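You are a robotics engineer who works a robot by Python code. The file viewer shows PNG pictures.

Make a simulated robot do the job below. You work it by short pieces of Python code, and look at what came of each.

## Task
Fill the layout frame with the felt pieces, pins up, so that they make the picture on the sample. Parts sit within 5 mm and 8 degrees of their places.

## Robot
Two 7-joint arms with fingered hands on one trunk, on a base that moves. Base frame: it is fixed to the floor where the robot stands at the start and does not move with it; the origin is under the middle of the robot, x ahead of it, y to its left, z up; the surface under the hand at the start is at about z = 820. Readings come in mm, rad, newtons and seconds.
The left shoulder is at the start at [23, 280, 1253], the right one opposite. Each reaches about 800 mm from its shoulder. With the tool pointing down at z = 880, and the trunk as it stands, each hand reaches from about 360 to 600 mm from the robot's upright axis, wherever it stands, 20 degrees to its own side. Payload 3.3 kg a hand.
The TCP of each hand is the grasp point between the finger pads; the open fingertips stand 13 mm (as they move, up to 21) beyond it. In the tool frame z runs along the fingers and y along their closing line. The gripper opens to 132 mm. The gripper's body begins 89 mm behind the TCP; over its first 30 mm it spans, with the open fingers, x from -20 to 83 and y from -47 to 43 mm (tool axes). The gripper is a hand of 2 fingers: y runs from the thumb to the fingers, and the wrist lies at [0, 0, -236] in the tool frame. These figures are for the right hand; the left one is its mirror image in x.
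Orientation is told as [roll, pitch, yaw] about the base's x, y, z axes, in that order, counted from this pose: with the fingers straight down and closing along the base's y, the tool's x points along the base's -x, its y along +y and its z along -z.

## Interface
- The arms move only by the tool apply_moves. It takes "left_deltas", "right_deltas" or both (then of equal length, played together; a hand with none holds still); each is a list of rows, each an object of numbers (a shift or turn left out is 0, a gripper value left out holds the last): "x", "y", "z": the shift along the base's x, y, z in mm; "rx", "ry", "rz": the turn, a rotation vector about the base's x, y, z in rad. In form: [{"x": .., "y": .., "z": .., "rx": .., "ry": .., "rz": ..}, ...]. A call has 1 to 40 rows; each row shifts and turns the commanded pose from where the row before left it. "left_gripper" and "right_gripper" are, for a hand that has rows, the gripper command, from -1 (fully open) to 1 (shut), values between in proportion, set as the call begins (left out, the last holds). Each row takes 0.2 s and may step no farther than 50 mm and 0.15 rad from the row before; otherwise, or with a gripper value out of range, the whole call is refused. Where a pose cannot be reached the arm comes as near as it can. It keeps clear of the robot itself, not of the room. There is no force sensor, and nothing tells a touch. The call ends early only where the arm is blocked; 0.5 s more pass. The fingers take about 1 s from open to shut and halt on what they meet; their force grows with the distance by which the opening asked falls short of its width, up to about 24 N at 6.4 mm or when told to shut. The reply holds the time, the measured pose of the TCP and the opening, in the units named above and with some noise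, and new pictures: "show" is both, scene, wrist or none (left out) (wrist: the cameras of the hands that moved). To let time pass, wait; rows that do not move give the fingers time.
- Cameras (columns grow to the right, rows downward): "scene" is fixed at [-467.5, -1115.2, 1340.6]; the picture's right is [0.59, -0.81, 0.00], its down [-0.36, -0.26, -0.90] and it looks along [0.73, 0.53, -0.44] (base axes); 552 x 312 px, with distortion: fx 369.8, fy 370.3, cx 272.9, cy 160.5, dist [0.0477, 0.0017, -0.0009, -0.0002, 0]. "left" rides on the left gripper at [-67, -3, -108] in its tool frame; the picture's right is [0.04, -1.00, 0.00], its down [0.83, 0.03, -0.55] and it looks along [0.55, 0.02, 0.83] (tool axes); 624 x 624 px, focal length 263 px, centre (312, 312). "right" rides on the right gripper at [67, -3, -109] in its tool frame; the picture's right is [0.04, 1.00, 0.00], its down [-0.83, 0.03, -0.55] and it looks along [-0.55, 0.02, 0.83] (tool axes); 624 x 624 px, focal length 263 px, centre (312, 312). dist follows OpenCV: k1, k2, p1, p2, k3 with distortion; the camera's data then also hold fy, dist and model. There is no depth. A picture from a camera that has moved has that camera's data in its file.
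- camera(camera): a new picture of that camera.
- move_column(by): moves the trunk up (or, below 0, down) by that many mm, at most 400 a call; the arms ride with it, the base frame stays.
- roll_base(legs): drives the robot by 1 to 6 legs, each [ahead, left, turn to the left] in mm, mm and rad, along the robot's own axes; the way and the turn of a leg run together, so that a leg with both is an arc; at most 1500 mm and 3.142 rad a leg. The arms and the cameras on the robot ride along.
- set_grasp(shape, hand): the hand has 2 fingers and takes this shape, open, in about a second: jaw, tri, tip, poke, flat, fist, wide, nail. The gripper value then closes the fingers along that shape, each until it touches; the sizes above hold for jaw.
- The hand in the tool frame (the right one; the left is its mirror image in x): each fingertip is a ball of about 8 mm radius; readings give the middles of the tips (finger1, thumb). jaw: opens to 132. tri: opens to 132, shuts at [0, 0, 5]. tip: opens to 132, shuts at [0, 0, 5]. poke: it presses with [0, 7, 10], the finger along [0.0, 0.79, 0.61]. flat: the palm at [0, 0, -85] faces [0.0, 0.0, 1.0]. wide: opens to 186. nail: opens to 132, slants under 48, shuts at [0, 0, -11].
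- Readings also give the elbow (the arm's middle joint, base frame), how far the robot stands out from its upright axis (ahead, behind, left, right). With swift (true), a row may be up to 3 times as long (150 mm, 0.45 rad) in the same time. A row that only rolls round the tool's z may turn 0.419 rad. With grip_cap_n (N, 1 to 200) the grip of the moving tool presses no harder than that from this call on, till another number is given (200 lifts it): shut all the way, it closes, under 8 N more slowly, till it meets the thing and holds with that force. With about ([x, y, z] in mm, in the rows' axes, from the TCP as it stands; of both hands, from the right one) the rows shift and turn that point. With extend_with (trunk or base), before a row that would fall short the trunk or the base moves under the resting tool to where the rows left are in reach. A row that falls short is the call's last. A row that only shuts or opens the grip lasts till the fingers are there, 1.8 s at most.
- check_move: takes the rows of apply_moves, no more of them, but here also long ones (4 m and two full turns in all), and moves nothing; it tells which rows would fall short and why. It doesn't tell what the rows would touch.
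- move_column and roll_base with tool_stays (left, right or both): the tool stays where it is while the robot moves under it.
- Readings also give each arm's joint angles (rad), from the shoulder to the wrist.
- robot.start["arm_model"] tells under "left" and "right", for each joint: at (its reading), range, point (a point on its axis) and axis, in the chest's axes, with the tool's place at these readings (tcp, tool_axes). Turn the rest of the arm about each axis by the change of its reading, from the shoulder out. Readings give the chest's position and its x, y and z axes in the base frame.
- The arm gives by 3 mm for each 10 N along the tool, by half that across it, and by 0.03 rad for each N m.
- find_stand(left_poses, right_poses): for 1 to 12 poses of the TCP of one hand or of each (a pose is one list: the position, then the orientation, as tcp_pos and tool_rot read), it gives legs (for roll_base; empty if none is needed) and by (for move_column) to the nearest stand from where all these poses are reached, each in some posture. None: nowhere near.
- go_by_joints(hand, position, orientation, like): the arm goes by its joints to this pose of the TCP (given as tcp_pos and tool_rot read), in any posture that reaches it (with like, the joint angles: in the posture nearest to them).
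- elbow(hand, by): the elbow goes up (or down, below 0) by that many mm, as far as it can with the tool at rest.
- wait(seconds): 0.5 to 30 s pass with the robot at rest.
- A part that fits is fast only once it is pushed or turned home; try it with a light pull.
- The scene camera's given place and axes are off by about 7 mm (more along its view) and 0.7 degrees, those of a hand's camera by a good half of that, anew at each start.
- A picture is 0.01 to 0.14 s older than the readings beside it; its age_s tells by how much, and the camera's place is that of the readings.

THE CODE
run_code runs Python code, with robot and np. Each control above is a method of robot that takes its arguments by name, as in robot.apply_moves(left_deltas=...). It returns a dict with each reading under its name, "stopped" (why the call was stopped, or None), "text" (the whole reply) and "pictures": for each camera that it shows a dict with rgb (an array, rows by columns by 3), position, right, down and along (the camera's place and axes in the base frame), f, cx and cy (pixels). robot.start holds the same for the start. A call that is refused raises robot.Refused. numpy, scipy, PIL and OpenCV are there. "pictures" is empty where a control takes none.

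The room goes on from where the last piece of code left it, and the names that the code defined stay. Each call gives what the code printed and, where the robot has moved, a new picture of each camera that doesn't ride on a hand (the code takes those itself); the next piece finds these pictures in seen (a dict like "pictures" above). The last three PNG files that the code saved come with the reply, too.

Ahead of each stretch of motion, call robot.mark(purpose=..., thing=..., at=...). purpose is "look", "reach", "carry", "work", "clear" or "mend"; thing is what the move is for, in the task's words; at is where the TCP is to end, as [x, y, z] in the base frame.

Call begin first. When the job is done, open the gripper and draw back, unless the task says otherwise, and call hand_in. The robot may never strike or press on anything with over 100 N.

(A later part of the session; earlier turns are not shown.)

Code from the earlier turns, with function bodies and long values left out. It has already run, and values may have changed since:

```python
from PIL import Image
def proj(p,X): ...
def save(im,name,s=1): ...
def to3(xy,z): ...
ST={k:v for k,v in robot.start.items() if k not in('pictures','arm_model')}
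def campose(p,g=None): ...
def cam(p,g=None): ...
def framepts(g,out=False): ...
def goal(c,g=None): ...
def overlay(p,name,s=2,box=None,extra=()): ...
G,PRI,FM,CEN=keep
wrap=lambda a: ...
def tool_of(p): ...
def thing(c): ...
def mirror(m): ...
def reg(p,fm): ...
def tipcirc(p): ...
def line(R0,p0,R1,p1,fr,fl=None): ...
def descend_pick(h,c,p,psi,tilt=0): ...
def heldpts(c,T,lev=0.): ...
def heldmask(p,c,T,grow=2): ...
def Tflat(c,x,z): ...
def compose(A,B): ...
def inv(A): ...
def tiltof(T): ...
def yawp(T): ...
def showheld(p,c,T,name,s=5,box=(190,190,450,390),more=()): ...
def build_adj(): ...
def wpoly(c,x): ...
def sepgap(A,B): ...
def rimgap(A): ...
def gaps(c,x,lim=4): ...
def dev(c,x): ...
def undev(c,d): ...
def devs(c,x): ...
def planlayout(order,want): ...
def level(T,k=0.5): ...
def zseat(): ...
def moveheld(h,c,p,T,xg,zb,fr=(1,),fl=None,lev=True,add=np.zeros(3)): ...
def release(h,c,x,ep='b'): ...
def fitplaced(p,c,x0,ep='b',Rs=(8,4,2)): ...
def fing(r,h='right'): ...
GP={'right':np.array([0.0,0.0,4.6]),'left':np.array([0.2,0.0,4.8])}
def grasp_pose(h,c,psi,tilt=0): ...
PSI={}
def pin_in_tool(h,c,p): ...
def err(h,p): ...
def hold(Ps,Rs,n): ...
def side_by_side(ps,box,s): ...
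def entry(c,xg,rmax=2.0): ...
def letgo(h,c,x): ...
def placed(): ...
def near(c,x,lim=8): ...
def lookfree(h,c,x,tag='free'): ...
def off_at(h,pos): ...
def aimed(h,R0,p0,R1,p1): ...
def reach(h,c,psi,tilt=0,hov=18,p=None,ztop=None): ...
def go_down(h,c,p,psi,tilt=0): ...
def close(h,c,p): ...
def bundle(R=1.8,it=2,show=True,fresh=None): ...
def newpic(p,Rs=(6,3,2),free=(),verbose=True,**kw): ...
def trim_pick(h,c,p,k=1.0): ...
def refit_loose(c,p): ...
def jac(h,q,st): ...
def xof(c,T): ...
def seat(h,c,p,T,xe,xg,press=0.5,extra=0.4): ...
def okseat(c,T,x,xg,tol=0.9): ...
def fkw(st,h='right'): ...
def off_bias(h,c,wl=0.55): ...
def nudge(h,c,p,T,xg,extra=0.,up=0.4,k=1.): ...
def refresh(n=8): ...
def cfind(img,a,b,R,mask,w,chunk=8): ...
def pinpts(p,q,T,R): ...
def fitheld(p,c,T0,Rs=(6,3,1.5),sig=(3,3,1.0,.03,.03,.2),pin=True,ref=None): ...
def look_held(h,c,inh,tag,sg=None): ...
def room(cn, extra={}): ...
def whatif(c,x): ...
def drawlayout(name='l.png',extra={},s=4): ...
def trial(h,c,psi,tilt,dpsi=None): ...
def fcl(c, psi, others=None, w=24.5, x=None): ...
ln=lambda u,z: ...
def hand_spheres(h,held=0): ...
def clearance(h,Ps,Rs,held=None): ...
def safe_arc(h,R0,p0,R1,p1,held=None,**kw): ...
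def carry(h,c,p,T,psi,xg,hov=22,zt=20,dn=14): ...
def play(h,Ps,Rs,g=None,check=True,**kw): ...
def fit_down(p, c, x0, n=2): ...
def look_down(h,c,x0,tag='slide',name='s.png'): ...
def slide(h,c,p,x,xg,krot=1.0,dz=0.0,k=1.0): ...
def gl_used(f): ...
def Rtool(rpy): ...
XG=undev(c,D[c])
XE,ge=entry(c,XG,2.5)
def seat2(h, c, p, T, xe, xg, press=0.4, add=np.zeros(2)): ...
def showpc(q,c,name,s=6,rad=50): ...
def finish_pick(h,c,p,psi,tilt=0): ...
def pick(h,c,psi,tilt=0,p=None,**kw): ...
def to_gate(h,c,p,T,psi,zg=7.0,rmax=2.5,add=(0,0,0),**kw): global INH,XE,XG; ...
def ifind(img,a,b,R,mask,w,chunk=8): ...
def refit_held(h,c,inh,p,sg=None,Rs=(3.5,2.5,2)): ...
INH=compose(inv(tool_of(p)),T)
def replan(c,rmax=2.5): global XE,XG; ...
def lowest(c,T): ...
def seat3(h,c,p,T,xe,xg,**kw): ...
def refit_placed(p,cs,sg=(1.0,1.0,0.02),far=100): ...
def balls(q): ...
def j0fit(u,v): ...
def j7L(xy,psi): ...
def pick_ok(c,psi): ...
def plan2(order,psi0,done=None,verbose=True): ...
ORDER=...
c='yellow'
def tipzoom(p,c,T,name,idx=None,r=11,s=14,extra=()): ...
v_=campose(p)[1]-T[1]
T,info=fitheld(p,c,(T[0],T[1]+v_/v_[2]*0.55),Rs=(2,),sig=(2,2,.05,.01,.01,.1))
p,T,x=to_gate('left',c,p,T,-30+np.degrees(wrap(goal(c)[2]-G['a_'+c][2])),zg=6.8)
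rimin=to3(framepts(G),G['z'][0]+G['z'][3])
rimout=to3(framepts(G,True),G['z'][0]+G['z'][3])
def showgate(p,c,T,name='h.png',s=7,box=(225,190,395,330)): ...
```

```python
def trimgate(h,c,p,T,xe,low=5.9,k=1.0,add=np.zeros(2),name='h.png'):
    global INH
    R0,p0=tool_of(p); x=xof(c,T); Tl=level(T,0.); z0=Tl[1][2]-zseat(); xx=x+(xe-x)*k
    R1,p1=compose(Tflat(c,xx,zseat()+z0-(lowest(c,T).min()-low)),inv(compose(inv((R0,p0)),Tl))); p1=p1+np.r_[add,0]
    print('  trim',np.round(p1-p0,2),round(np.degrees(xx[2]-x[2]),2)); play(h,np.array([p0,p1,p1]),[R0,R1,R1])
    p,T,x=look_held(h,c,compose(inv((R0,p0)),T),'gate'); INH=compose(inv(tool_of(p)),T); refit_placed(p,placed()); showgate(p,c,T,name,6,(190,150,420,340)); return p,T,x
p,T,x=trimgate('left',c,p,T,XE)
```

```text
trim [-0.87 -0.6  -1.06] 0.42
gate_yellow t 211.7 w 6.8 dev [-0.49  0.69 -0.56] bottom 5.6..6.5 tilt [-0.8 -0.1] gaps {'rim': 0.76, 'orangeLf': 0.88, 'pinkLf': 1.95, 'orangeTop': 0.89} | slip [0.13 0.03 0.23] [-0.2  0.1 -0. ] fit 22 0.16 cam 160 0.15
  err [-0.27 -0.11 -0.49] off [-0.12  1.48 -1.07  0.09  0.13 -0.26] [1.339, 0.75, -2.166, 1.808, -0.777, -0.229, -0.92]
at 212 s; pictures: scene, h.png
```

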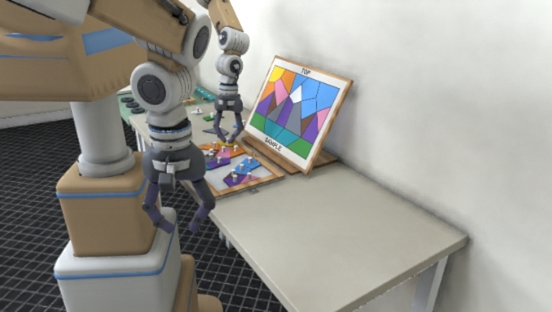

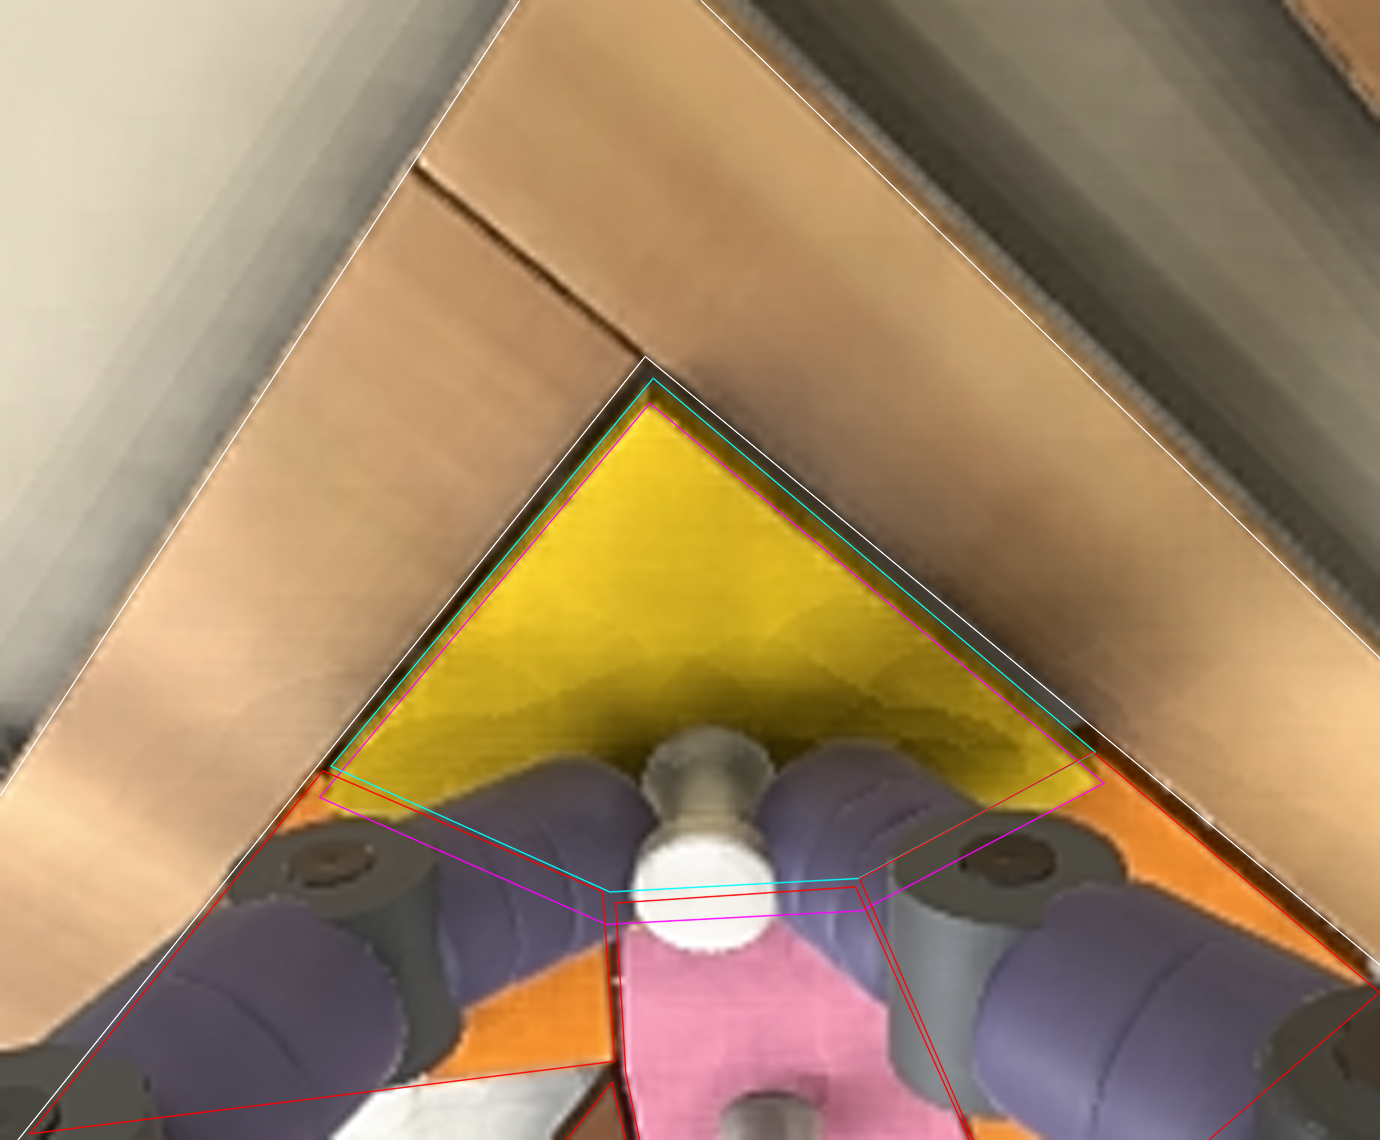

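```python
p,T,x,flat=seat3('left',c,p,T,x,x,press=0.2)
```

```text
cmd [ 0.   -0.   -6.23]
seat_yellow t 212.6 w 6.8 dev [ 0.03  1.13 -0.83] bottom 0.6..2.2 tilt [-1.1 -0.6] gaps {'rim': 0.23, 'orangeLf': 1.21, 'pinkLf': 1.83, 'orangeTop': 0.39} | slip [-0.22 -0.22 -0.29] [-0.3 -0.6 -0.8] fit 12 0.17 cam 152 0.16
  err [ 0.42 -0.4   1.87] off [0.3  1.08 0.8  0.11 0.12 0.23] [1.326, 0.745, -2.166, 1.792, -0.768, -0.229, -0.922]
  moved {'yellow': [0.05, 0.42, -0.24]}
  down [ 0.05  0.42 -0.23] {'rim': 1.17, 'orangeLf': 0.52, 'pinkLf': 1.44, 'orangeTop': 0.3}
at 213 s; pictures: scene, s.png
```

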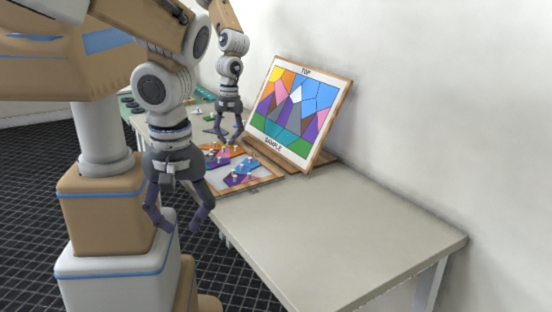

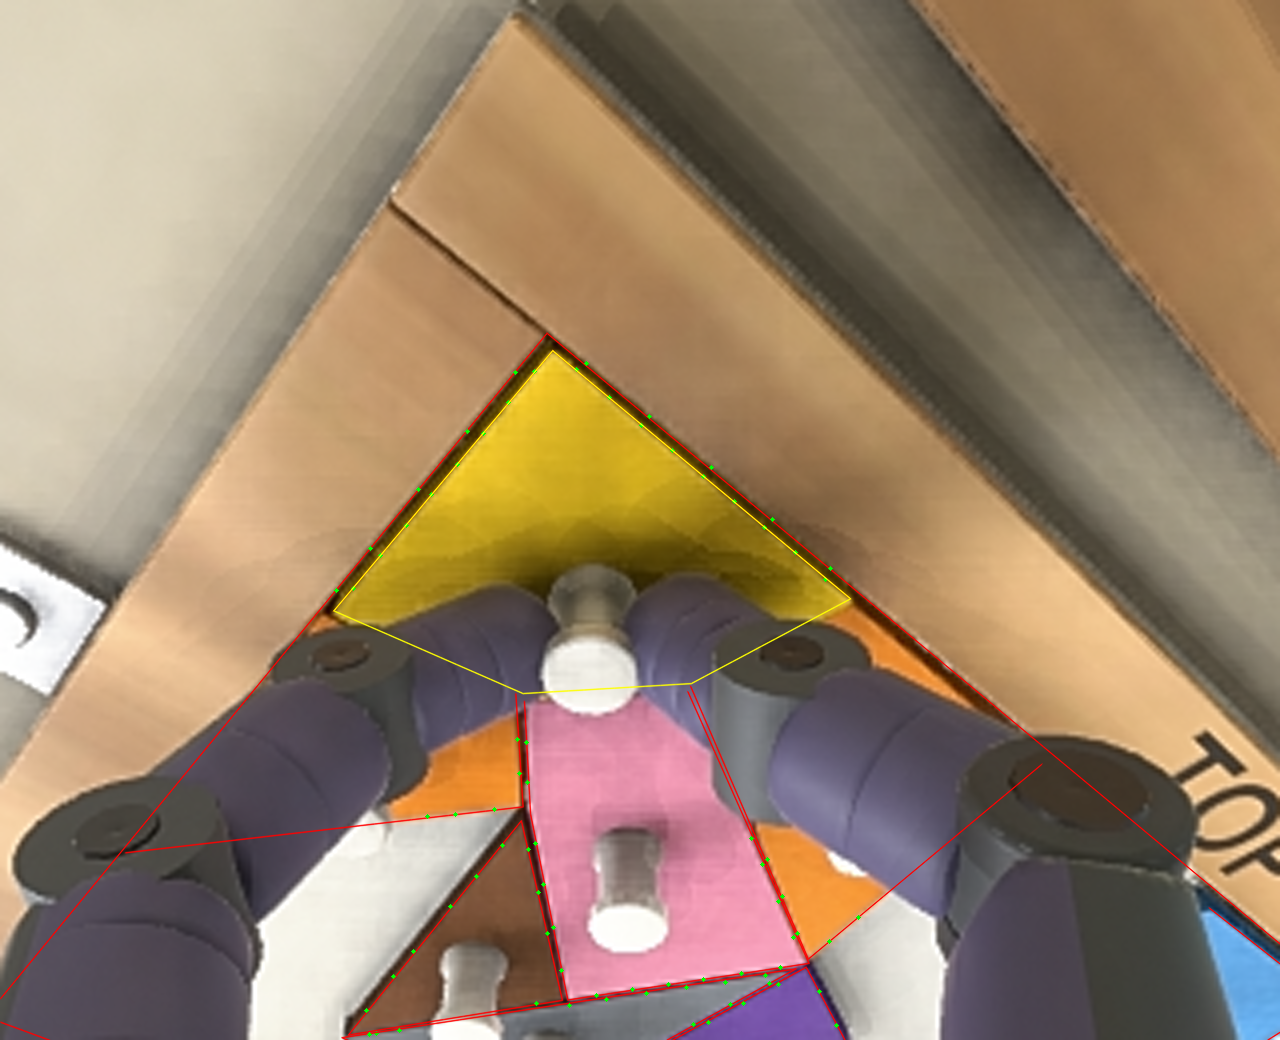

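```python
p,x=letgo('left',c,x)
q=p; overlay(q,'s.png',4,(160,130,480,390))
c='purpleLf'; print(room(c)); print(plan2(ORDER[13:],PSI['left']))
```

```text
t 213.6 w 22.1 [[-0.3, 18.8, 5.4], [0.0, -19.4, 5.5]]
  moved {'yellow': [0.04, 0.8, 0.07]}
free t 213.6 w 22.1 dev [-0.32  0.32  0.06] [0.04 0.8  0.07] gaps {'rim': 0.84, 'orangeLf': 0.84, 'pinkLf': 1.66, 'orangeTop': 0.41} fit 19 0.14 cam 166 0.17
(array([-0.44, -0.28,  0.53]), {'rim': 1.25, 'tealBL': 2.13, 'brownLf': 1.25, 'grayLf': 1.25, 'orangeLf': 1.73, 'pinkLf': 2.26})
(np.float64(264.15770344729697), [('purpleLf', -130, 0, -26, 13.0, 1.3), ('greenBL', -20, 0, -112, 11.0, -0.1), ('white', -60, 0, -110, 8.2, -0.1), ('blueTri', -110, 0, -145, 10.5, -0.8), ('grayC', -160, 0, -71, 14.1, 0.8), ('tealBR', -80, 0, -97, 12.4, 0.5), ('greenBR', -100, 0, -74, 11.9, 1.0), ('blueTR', -120, 0, 27, 12.1, 2.4)])
at 214 s; pictures: scene, s.png
```

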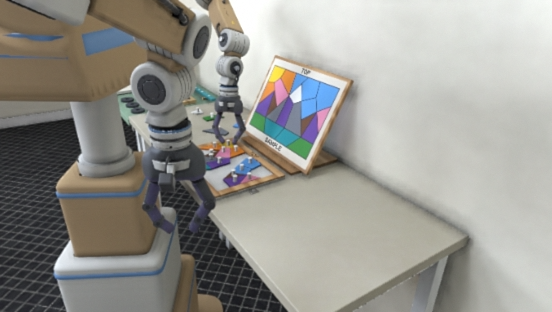

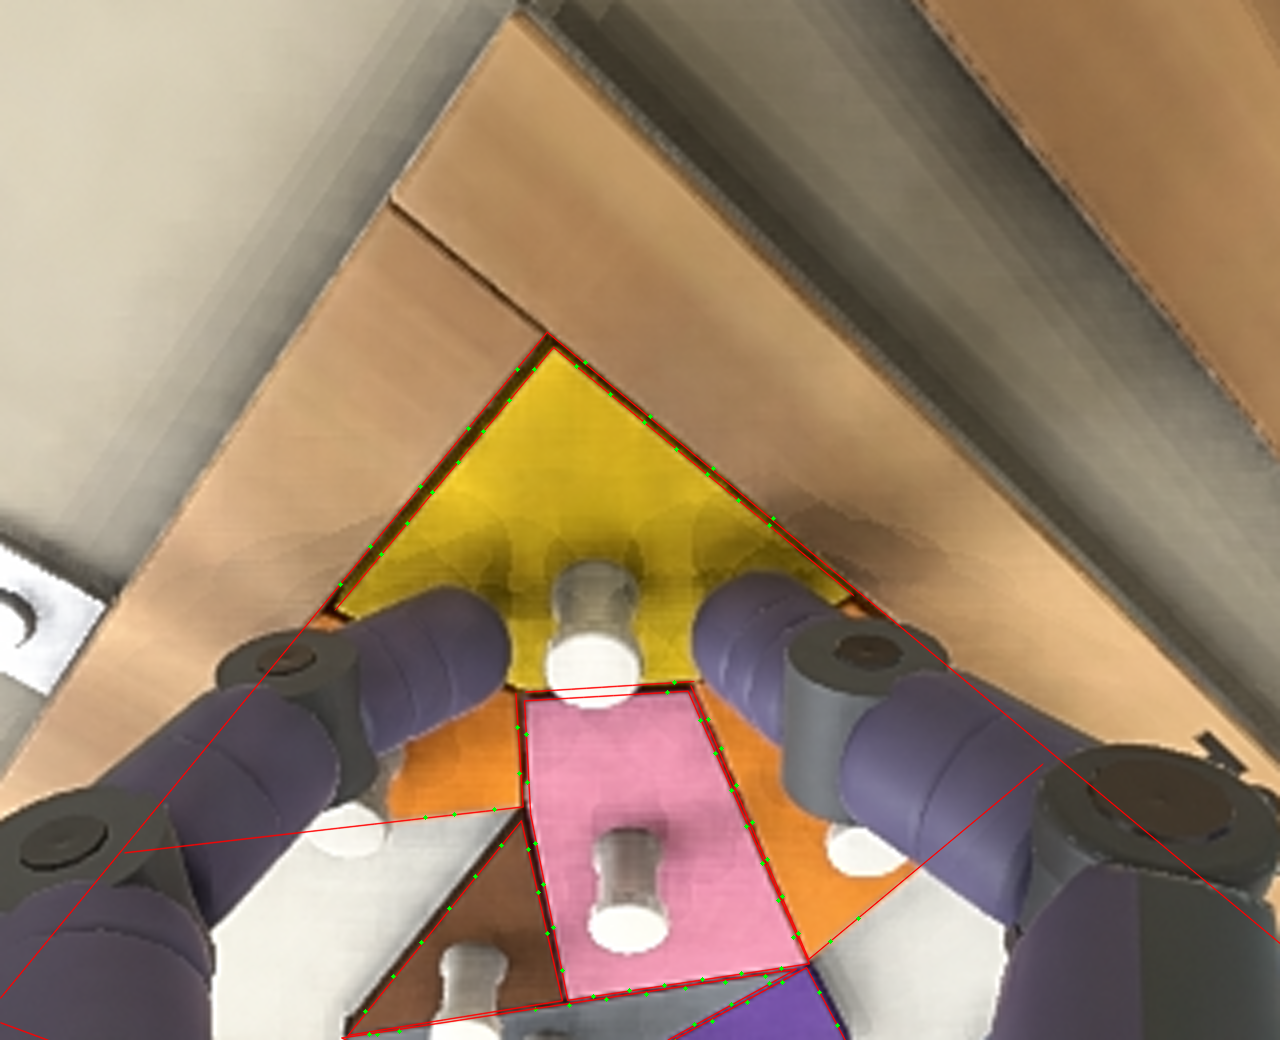

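```python
def turnof(c): return np.degrees(wrap(goal(c)[2]-G['a_'+c][2]))
GP['left']=np.array([0.3,-0.1,4.5])
p,T=pick('left',c,-132,p=p)
assert ST['left_width']>4 and np.abs(tiltof(T)).max()<5
p,T,x=to_gate('left',c,p,T,-132+turnof(c),zg=6.6)
showgate(p,c,T,'h.png',6,(190,150,420,370))
```

```text
path rows 10 bow mid 0 clear easel/wall [ 62. 167.]
pre t 216.1 pin moved [-0.05  0.1 ] {'purpleLf': ([-5.4, -2.2], 22, 0.24)} cam 232 0.12
  err [ 0.02  1.14 -1.96] off [-0.4   1.79 -2.29 -0.08  0.04 -0.1 ] [1.03, 1.292, -2.155, 2.225, -0.611, -0.714, -1.196]
down t 217.1 pin off the grip point [0.33 0.14 1.27]
  err [0.53 0.02 1.17] off [ 0.13  1.81 -1.12 -0.17 -0.   -0.07] [0.99, 1.257, -2.157, 2.169, -0.55, -0.709, -1.229]
  t 218.4 w 8.3 [[-0.1, 14.1, 4.7], [0.2, -11.5, 4.3]]
grip: shift [0.44 0.18 1.52] [ 0.1 -1.1 -0.5] in hand [ 0.37 -0.16 17.05] [(0, 13), (1, 7), (2, 7), (3, 4)] 0.05
aim [-0.4   0.72  0.38] {'rim': 1.28, 'tealBL': 3.06, 'brownLf': 0.93, 'grayLf': 1.81, 'orangeLf': 1.24, 'pinkLf': 1.5} entry [-0.56  0.53  0.38] 1.12
  path rows 17 bow mid 0 clear easel/wall [136. 280.]
hover_purpleLf t 222.1 w 6.9 dev [-1.09  0.17  0.08] bottom 20.5..23.1 tilt [1.8 0.4] gaps {'rim': 0.56, 'tealBL': 2.64, 'brownLf': 1.47, 'grayLf': 2.09, 'orangeLf': 1.31, 'pinkLf': 2.24} | slip [ 0.34  0.   -0.21] [ 0.5  0.2 -0.3] fit 31 0.25 cam 284 0.14
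  err [-0.49  0.53  0.17] off [-0.76 -0.42 -0.4   0.2  -0.14  0.19] [1.148, 0.607, -1.974, 2.136, -1.197, -0.639, 1.51]
  cmd [  0.12  -0.63 -15.37] [-0.   -0.    0.29]
gate_purpleLf t 223.2 w 6.9 dev [-0.75  0.76  0.1 ] bottom 4.1..7.2 tilt [1.7 1.1] gaps {'rim': 0.9, 'tealBL': 2.96, 'brownLf': 1.06, 'grayLf': 2.15, 'orangeLf': 1.17, 'pinkLf': 1.61} | slip [-0.06 -0.1  -0.21] [0.  0.7 0.1] fit 29 0.19 cam 287 0.14
  err [ 0.36  0.23 -0.41] off [-0.41 -0.19 -0.81  0.11 -0.18 -0.13] [1.107, 0.609, -1.977, 2.075, -1.141, -0.658, 1.431]
at 223 s; pictures: scene, g.png, h.png
```

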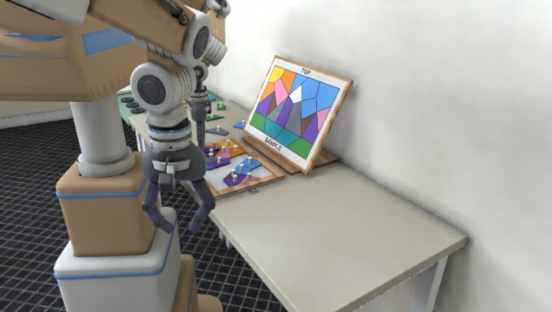

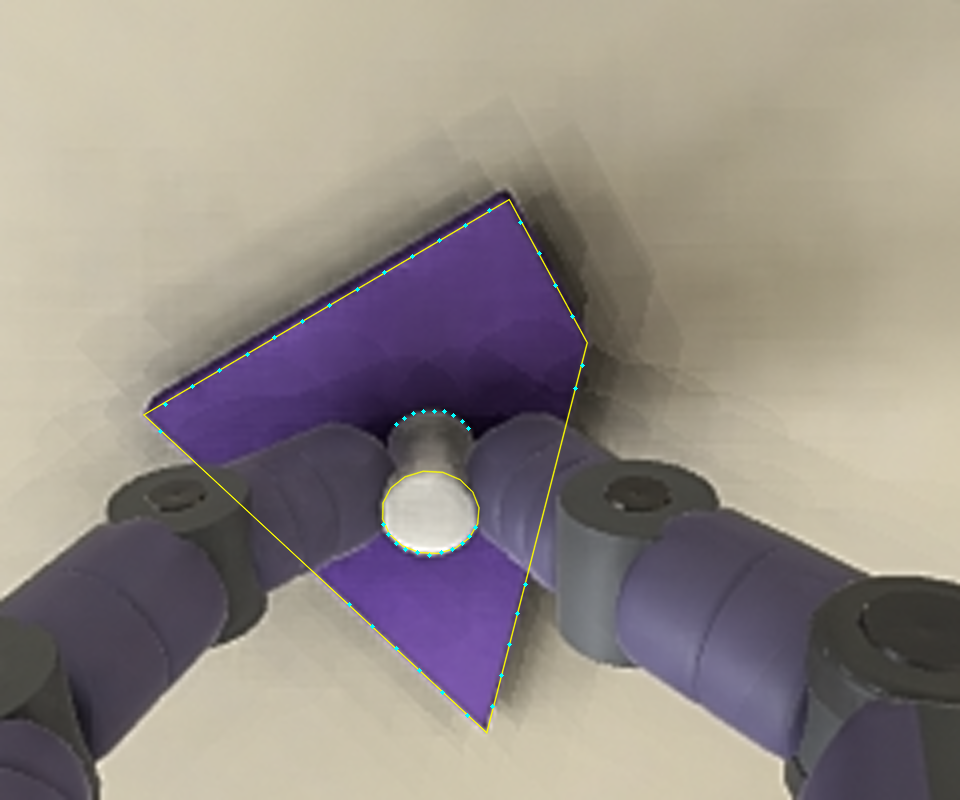

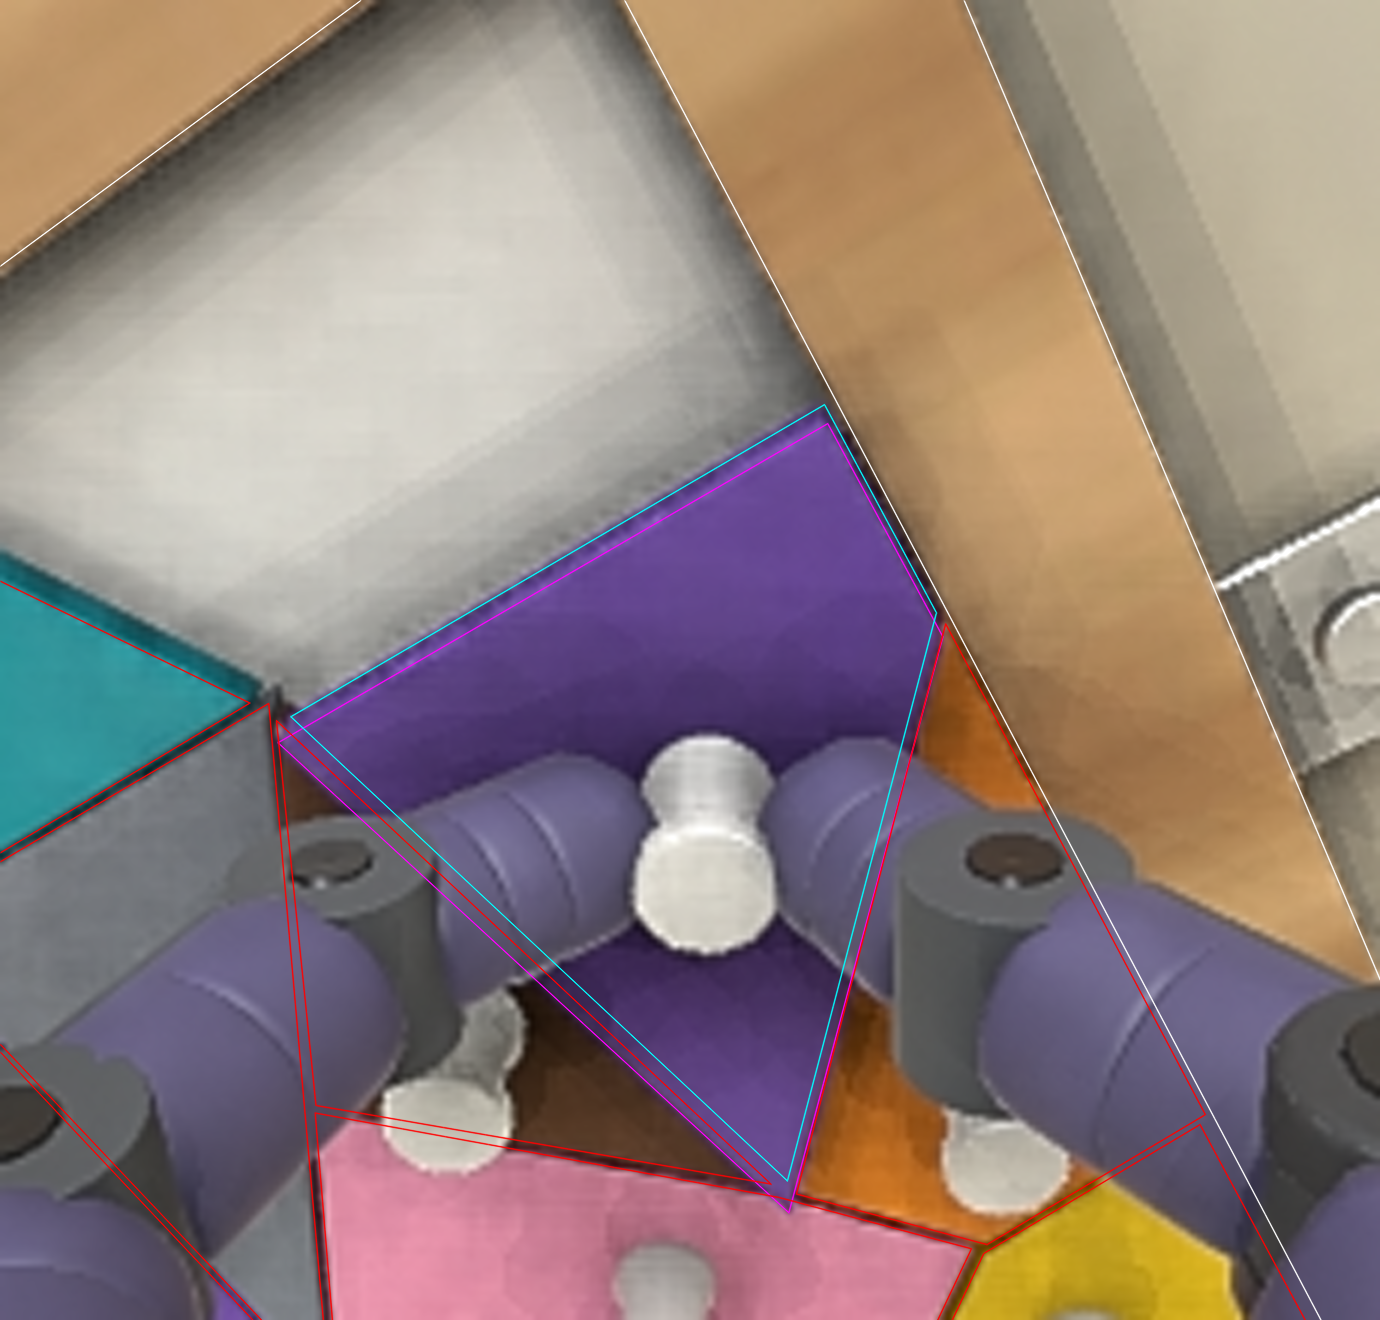

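```python
p,T,x,flat=seat3('left',c,p,T,x,XG,press=0.2)
if flat: p,x=letgo('left',c,x); overlay(p,'s.png',4,(160,130,480,390)); print(room('greenBL'))
```

```text
cmd [-0.19 -0.32 -6.18]
seat_purpleLf t 224.0 w 6.9 dev [-0.38  0.28  0.88] bottom -0.0..2.4 tilt [1.4 0.7] gaps {'rim': 1.35, 'tealBL': 2.85, 'brownLf': 0.92, 'grayLf': 1.47, 'orangeLf': 1.15, 'pinkLf': 2.01} | slip [-0.07  0.02  0.18] [-0.4 -0.4  0.3] fit 31 0.15 cam 289 0.15
  err [-0.4   0.08  1.42] off [-0.8  -0.11  0.61  0.2  -0.14  0.12] [1.094, 0.606, -1.977, 2.056, -1.129, -0.661, 1.422]
  down [-0.3   0.49  0.85] {'rim': 1.42, 'tealBL': 3.05, 'brownLf': 0.83, 'grayLf': 1.54, 'orangeLf': 1.09, 'pinkLf': 1.8}
  t 225.0 w 20.7 [[0.0, 19.7, 5.7], [-0.3, -20.8, 4.6]]
free t 225.0 w 20.7 dev [-0.7   0.35  0.39] [-0.6   0.12  0.33] gaps {'rim': 1.07, 'tealBL': 2.44, 'brownLf': 1.19, 'grayLf': 1.63, 'orangeLf': 1.51, 'pinkLf': 2.02} fit 32 0.15 cam 334 0.14
(array([-0.66, -0.69,  0.  ]), {'rim': 0.99, 'tealBL': 1.83, 'purpleLf': 1.72, 'brownLf': 2.26, 'grayLf': 0.99})
at 225 s; pictures: scene, s.png
```

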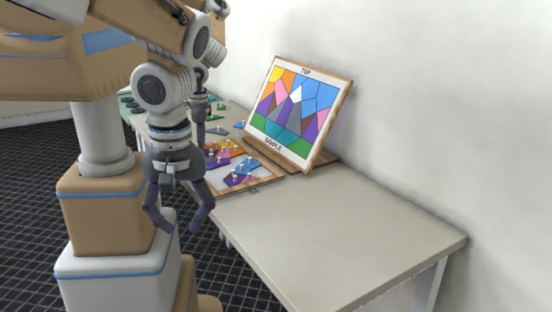

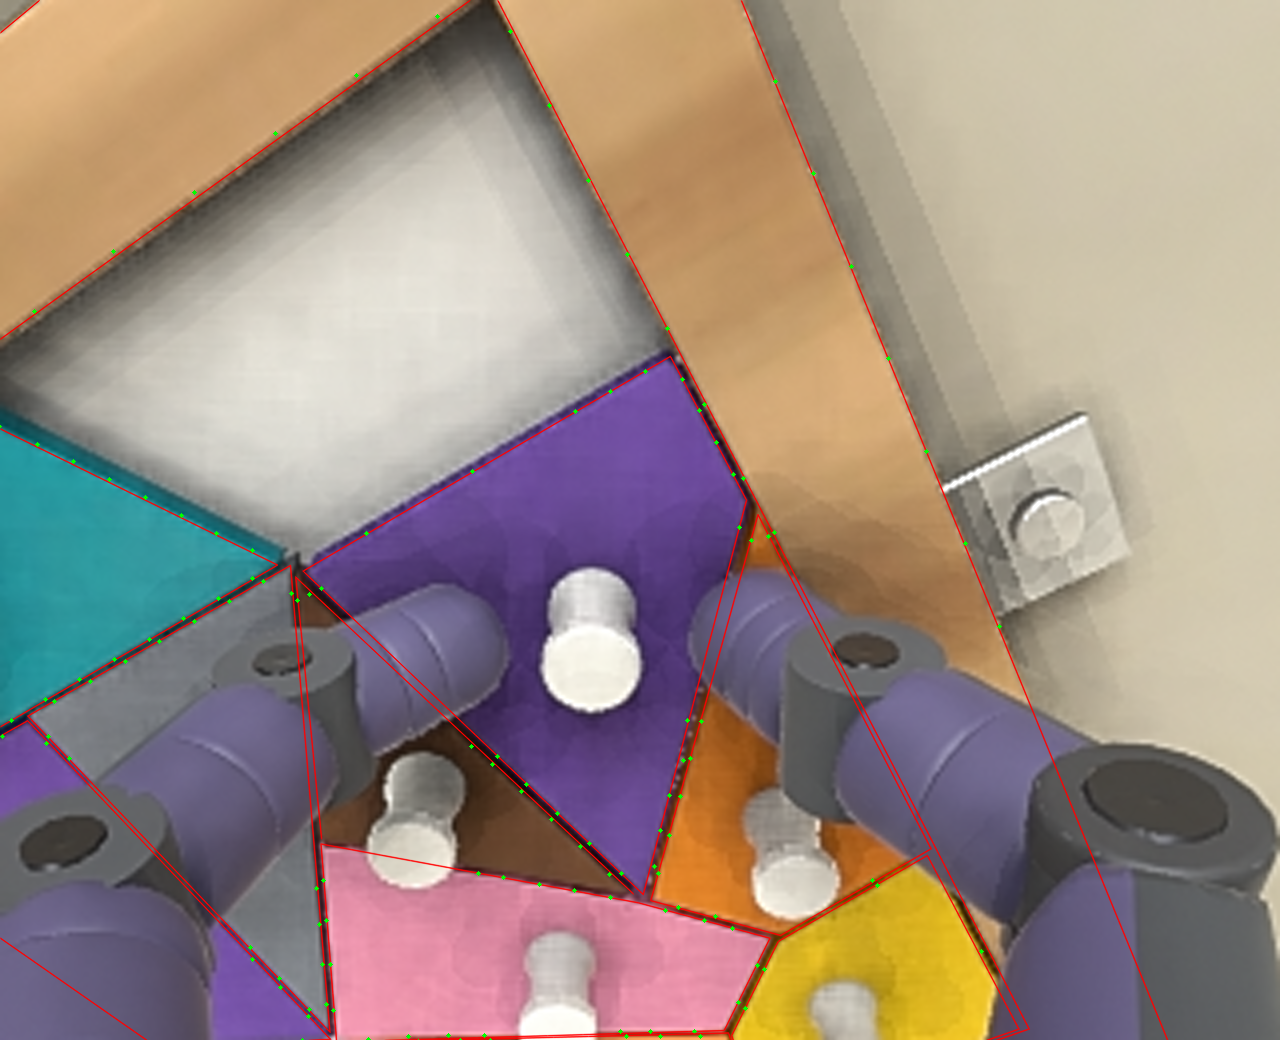

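```python
c='greenBL'
p,T=pick('left',c,-26,p=p)
assert ST['left_width']>4 and np.abs(tiltof(T)).max()<5
p,T,x=to_gate('left',c,p,T,-26+turnof(c),zg=6.9)
showgate(p,c,T,'h.png',6,(190,150,420,370))
```

```text
path rows 13 bow mid 0 clear easel/wall [126. 122.]
pre t 228.6 pin moved [ 0.23 -0.28] {'greenBL': ([-0.8, 1.0], 22, 0.22)} cam 172 0.08
  err [ 0.92  0.68 -1.26] off [ 0.42  1.58 -1.56  0.23 -0.07  0.21] [1.086, 1.424, -1.937, 1.534, -0.717, -0.047, 0.164]
down t 229.8 pin off the grip point [ 0.07 -0.84 -0.55]
  err [-0.61 -0.5  -0.65] off [-0.19  1.08 -2.22  0.18 -0.12  0.16] [1.154, 1.372, -2.091, 1.497, -0.634, -0.028, 0.195]
  t 230.9 w 5.1 [[-0.3, 12.4, 5.6], [0.1, -11.8, 5.5]]
grip: shift [-0.13 -0.02  1.26] [ 0.1  0.  -0.2] in hand [ 0.22 -0.44 15.75] [(0, 9), (1, 5), (2, 8), (3, 9)] 0.07
aim [-0.22 -0.42 -0.01] {'rim': 1.25, 'tealBL': 1.32, 'purpleLf': 1.44, 'brownLf': 1.99, 'grayLf': 0.48} entry [-0.69 -0.6  -0.01] 0.95
  path rows 16 bow mid 0 clear easel/wall [ 98. 122.]
hover_greenBL t 235.0 w 5.2 dev [-1.13 -1.94  0.21] bottom 20.7..21.8 tilt [ 0.2 -0.8] gaps {'rim': -0.39, 'tealBL': 2.76, 'purpleLf': 3.09, 'brownLf': 3.42, 'grayLf': 2.05} | slip [-0.09 -0.16 -0.05] [-0.  -0.8  0.2] fit 30 0.27 cam 332 0.15
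  err [-0.97  1.02 -0.64] off [-1.51  0.68 -1.25  0.04 -0.03  0.05] [1.143, 0.445, -2.068, 2.203, -1.225, -0.716, 0.187]
  cmd [  1.09  -0.9  -14.41] [-0.   -0.   -0.22]
gate_greenBL t 236.3 w 5.2 dev [-1.14 -0.15  0.  ] bottom 6.8..8.1 tilt [ 0.  -1.1] gaps {'rim': 0.51, 'tealBL': 1.98, 'purpleLf': 1.17, 'brownLf': 2.41, 'grayLf': 1.14} | slip [0.12 0.   0.08] [-0.2 -0.3 -0.3] fit 30 0.2 cam 309 0.15
  err [0.47 0.26 0.5 ] off [-1.04  0.94 -0.76  0.04 -0.    0.32] [1.108, 0.461, -2.07, 2.145, -1.171, -0.731, 0.099]
at 236 s; pictures: scene, g.png, h.png
```

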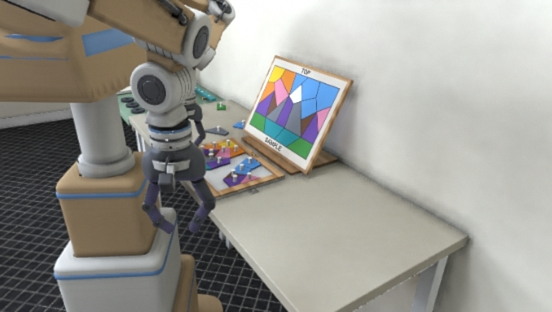

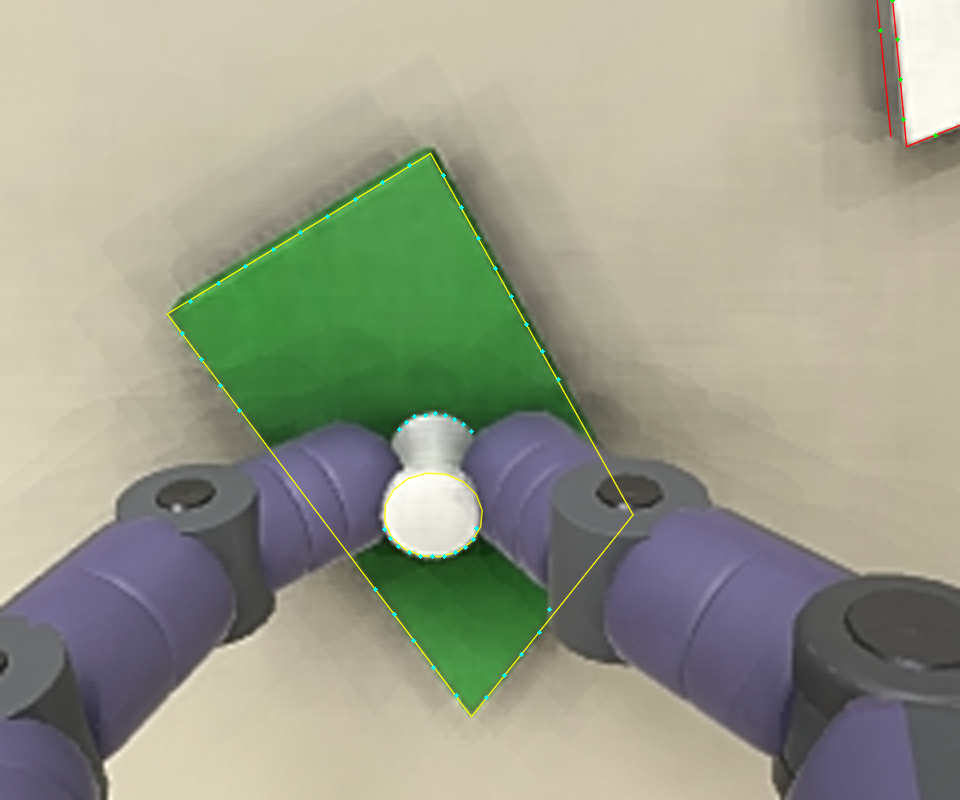

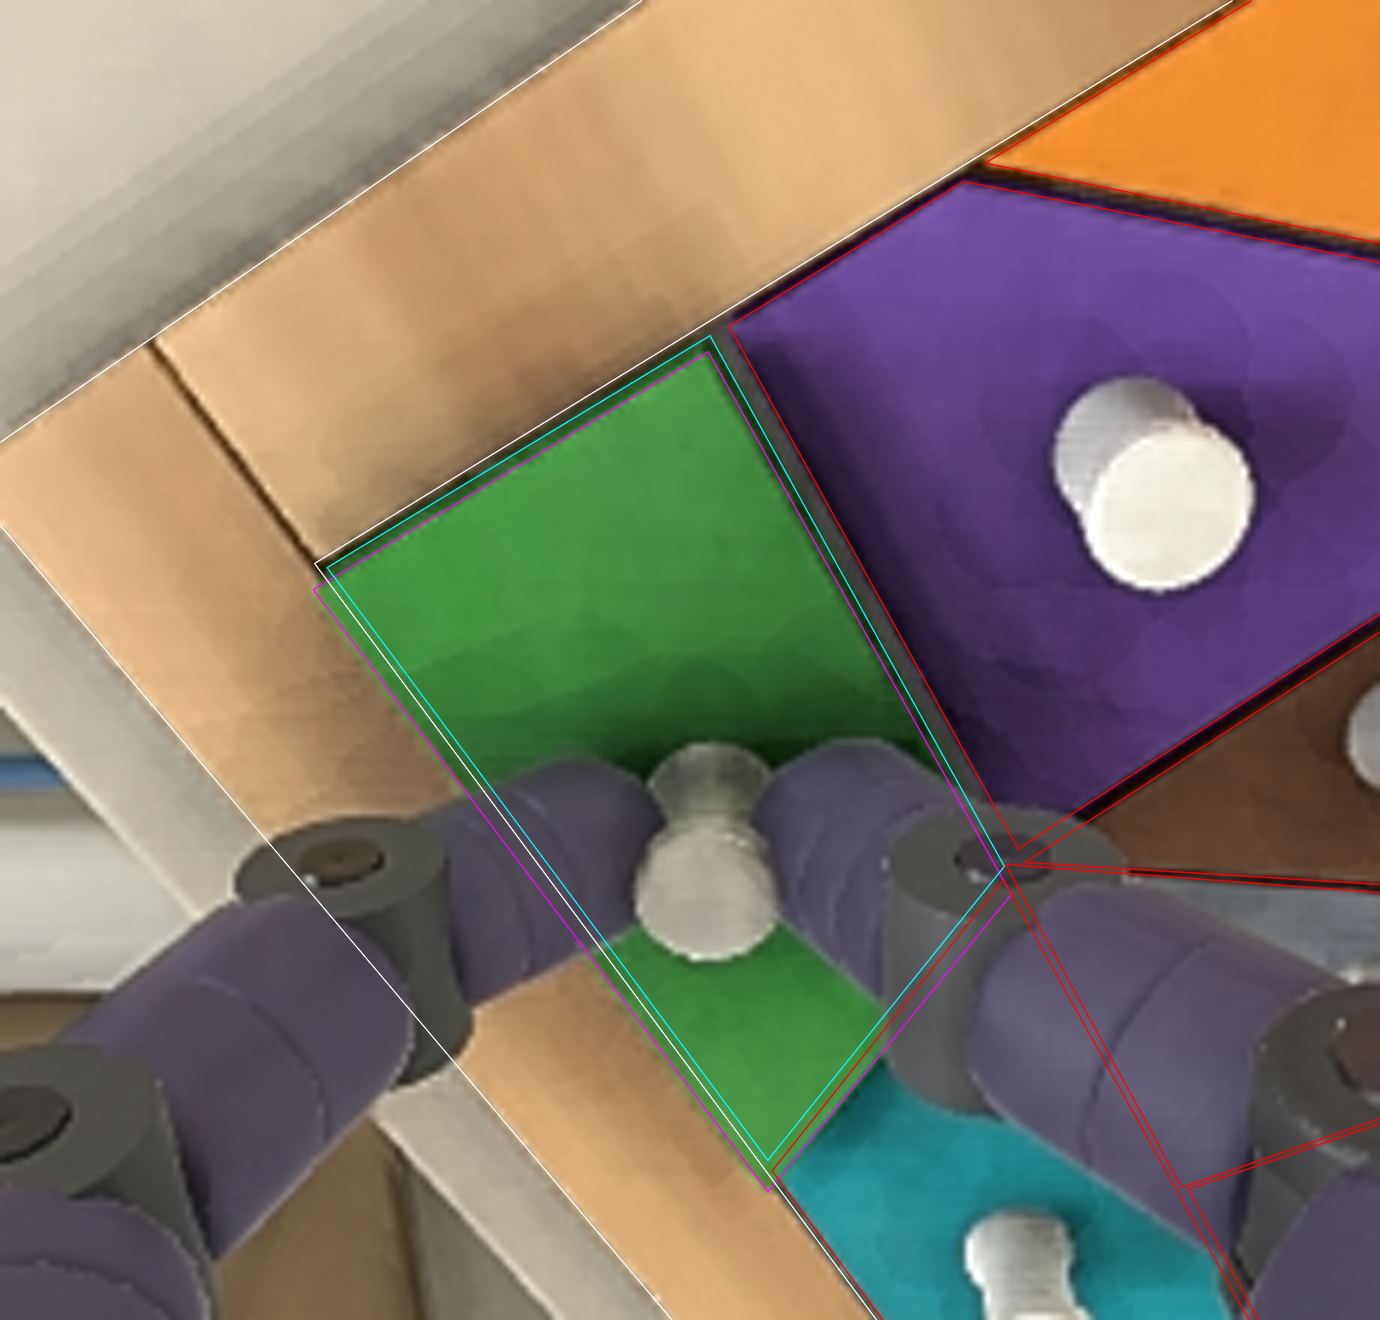

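```python
xe=undev(c,np.array([-0.72,-0.35,0.]))
p,T,x,flat=seat3('left',c,p,T,xe,xe,press=0.2)
if flat: p,x=letgo('left',c,x); overlay(p,'s.png',4,(160,130,480,390))
print(plan2(ORDER[15:],PSI['left']),room('white'))
```

```text
cmd [-0.34 -0.31 -7.68]
seat_greenBL t 237.1 w 5.2 dev [ 1.08 -0.55 -0.14] bottom -1.8..-1.0 tilt [0.6 0.4] gaps {'rim': 1.02, 'tealBL': 0.24, 'purpleLf': 1.79, 'brownLf': 2.21, 'grayLf': 0.45} | slip [-1.15 -0.77 -1.36] [ 0.6  1.4 -0.1] fit 31 0.15 cam 316 0.14
  err [ 0.33 -0.86  0.15] off [-0.78  0.04 -0.6   0.08  0.03  0.32] [1.089, 0.463, -2.07, 2.112, -1.143, -0.735, 0.056]
  moved {'greenBL': [0.13, -0.12, -0.02]}
  moved {'brownLf': [-0.2, 0.6, 0.01]}
  down [ 0.13 -0.12 -0.02] {'rim': 1.54, 'tealBL': 0.86, 'purpleLf': 1.31, 'brownLf': 2.71, 'grayLf': 0.02}
  t 238.2 w 21.4 [[-0.1, 19.7, 5.1], [0.2, -19.3, 4.9]]
  moved {'brownLf': [-0.37, 1.45, -0.04]}
free t 238.2 w 21.4 dev [-0.03  0.03 -0.17] [ 0.11  0.06 -0.08] gaps {'rim': 1.67, 'tealBL': 0.79, 'purpleLf': 1.1, 'brownLf': 3.41, 'grayLf': -0.06} fit 33 0.17 cam 365 0.15
(np.float64(167.82787548357496), [('white', -120, 0, -171, 9.0, -1.1), ('blueTri', -110, 0, -145, 10.5, -0.8), ('grayC', -160, 0, -71, 14.0, 0.8), ('tealBR', -80, 0, -97, 12.4, 0.5), ('greenBR', -100, 0, -73, 12.0, 1.0), ('blueTR', -120, 0, 28, 12.0, 2.4)]) (array([-1.54,  0.95,  0.62]), {'purpleC': 2.29, 'pinkLf': 1.4, 'blueTop': 1.4, 'orangeTop': 1.4})
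at 238 s; pictures: scene, s.png
```

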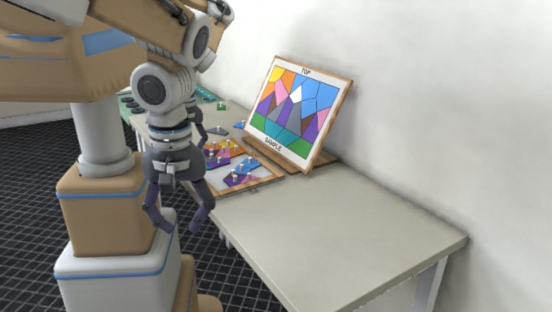

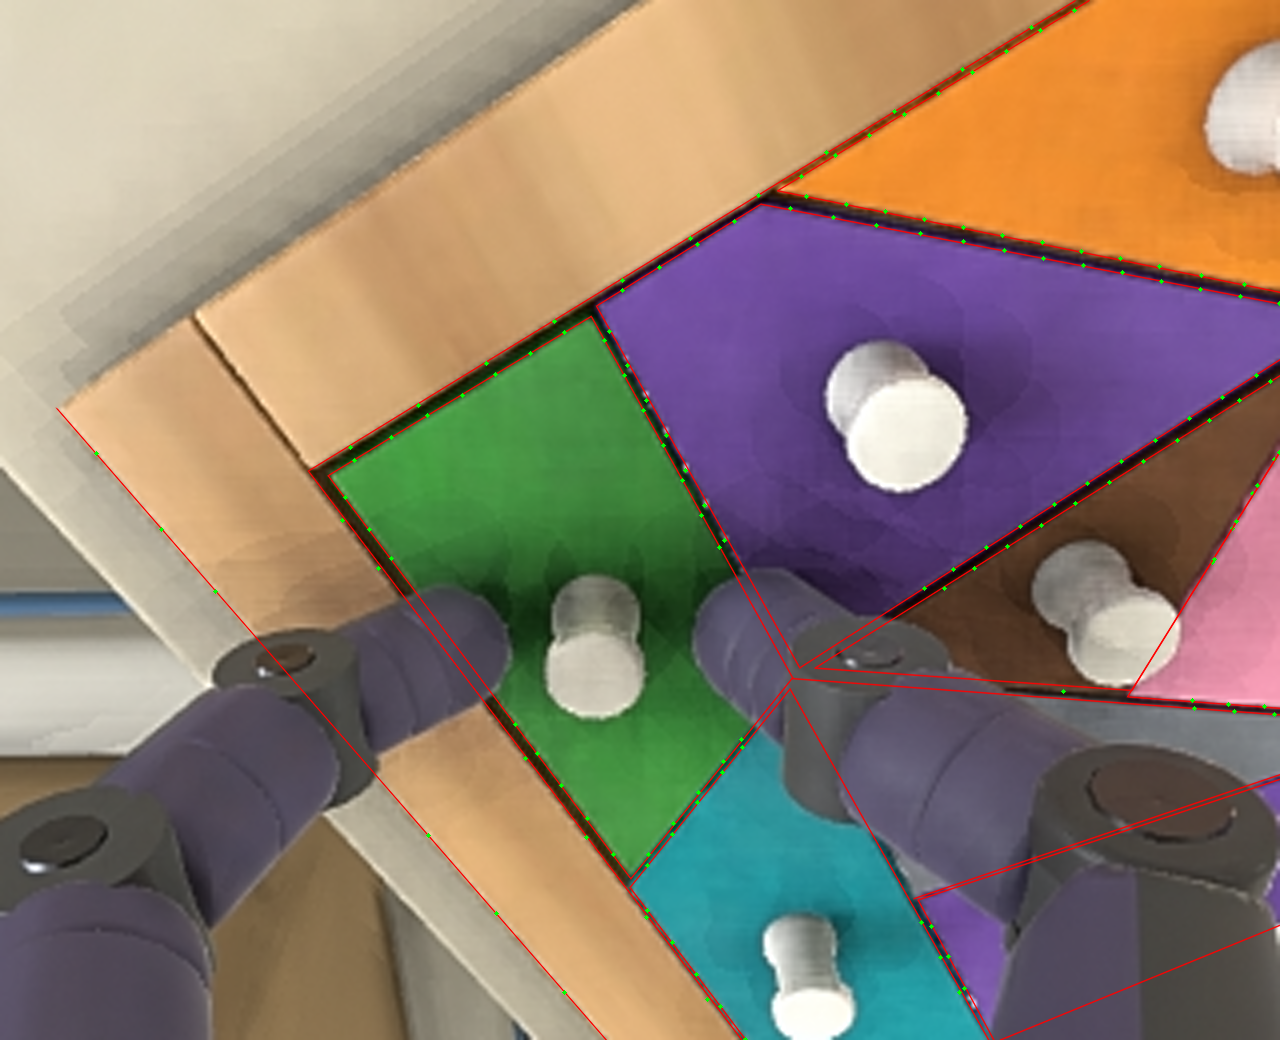

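```python
pl=placed()
for k in ORDER[15:]:
    print(k,round(turnof(k)),[(ps,fcl(k,ps,pl)) for ps in range(-200,-19,15)]); pl=pl+[k]
print(trial('left','white',-132,0)[::2])
```

```text
white -51 [(-200, 18.1), (-185, 16.2), (-170, 8.7), (-155, 2.4), (-140, -0.4), (-125, 2.4), (-110, 8.1), (-95, 8.9), (-80, 13.5), (-65, 20.3), (-50, 27.0), (-35, 21.2), (-20, 18.1)]
blueTri -35 [(-200, 6.0), (-185, 1.1), (-170, 1.0), (-155, 5.8), (-140, 12.8), (-125, 18.8), (-110, 13.1), (-95, 5.6), (-80, -1.6), (-65, -6.2), (-50, -3.6), (-35, 3.2), (-20, 6.0)]
grayC 89 [(-200, 3.3), (-185, -1.6), (-170, -1.1), (-155, 4.4), (-140, 2.7), (-125, 2.7), (-110, 7.3), (-95, 14.3), (-80, 16.5), (-65, 13.2), (-50, 13.8), (-35, 10.5), (-20, 3.3)]
tealBR -17 [(-200, 25.5), (-185, 22.5), (-170, 22.8), (-155, 26.5), (-140, 27.4), (-125, 22.3), (-110, 16.0), (-95, 12.1), (-80, 12.2), (-65, 16.0), (-50, 22.3), (-35, 28.4), (-20, 25.5)]
greenBR 27 [(-200, 22.6), (-185, 20.1), (-170, 21.1), (-155, 19.9), (-140, 12.3), (-125, 5.7), (-110, 2.1), (-95, 3.5), (-80, 8.9), (-65, 15.7), (-50, 19.1), (-35, 25.1), (-20, 22.6)]
blueTR 148 [(-200, 19.7), (-185, 17.7), (-170, 19.4), (-155, 13.0), (-140, 8.8), (-125, 8.8), (-110, 12.8), (-95, 13.6), (-80, 7.8), (-65, 5.4), (-50, 7.7), (-35, 13.4), (-20, 19.7)]
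([[260.0, 135.0], [87.0, 197.0]], 'every row is in reach\nleft fingertips at the last pose, as now bent (base frame): [[305.0, -426.0, 845.0], [288.0, -463.0, 845.0]]')
at 238 s; pictures: scene
```

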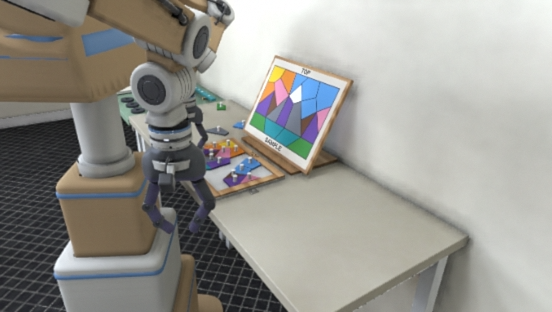

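```python
c='white'
p,T=pick('left',c,-130,p=p)
assert ST['left_width']>4 and np.abs(tiltof(T)).max()<5
```

```text
path rows 15 bow mid 0 clear easel/wall [148. 136.]
pre t 242.2 pin moved [-1.51  0.96] {'white': ([-1.9, -2.8], 16, 0.9)} cam 130 0.07
  err [0.04 1.57 0.92] off [-0.06  2.86 -0.42 -0.11  0.09 -0.12] [1.058, 1.552, -2.053, 1.408, -0.572, 0.133, -1.834]
down t 243.2 pin off the grip point [-1.01 -0.43  0.06]
  err [-0.74 -0.62 -0.03] off [-0.8   2.24 -0.46 -0.09  0.11 -0.13] [1.0, 1.492, -2.082, 1.36, -0.487, 0.148, -1.796]
  t 244.3 w 4.9 [[-0.3, 11.4, 4.4], [0.3, -10.6, 5.1]]
grip: shift [0.5  1.5  1.01] [ 0.6  0.2 -0.2] in hand [-2.28  0.4  15.9 ] [(2, 8), (3, 8)] 0.12
at 244 s; pictures: scene, g.png
```

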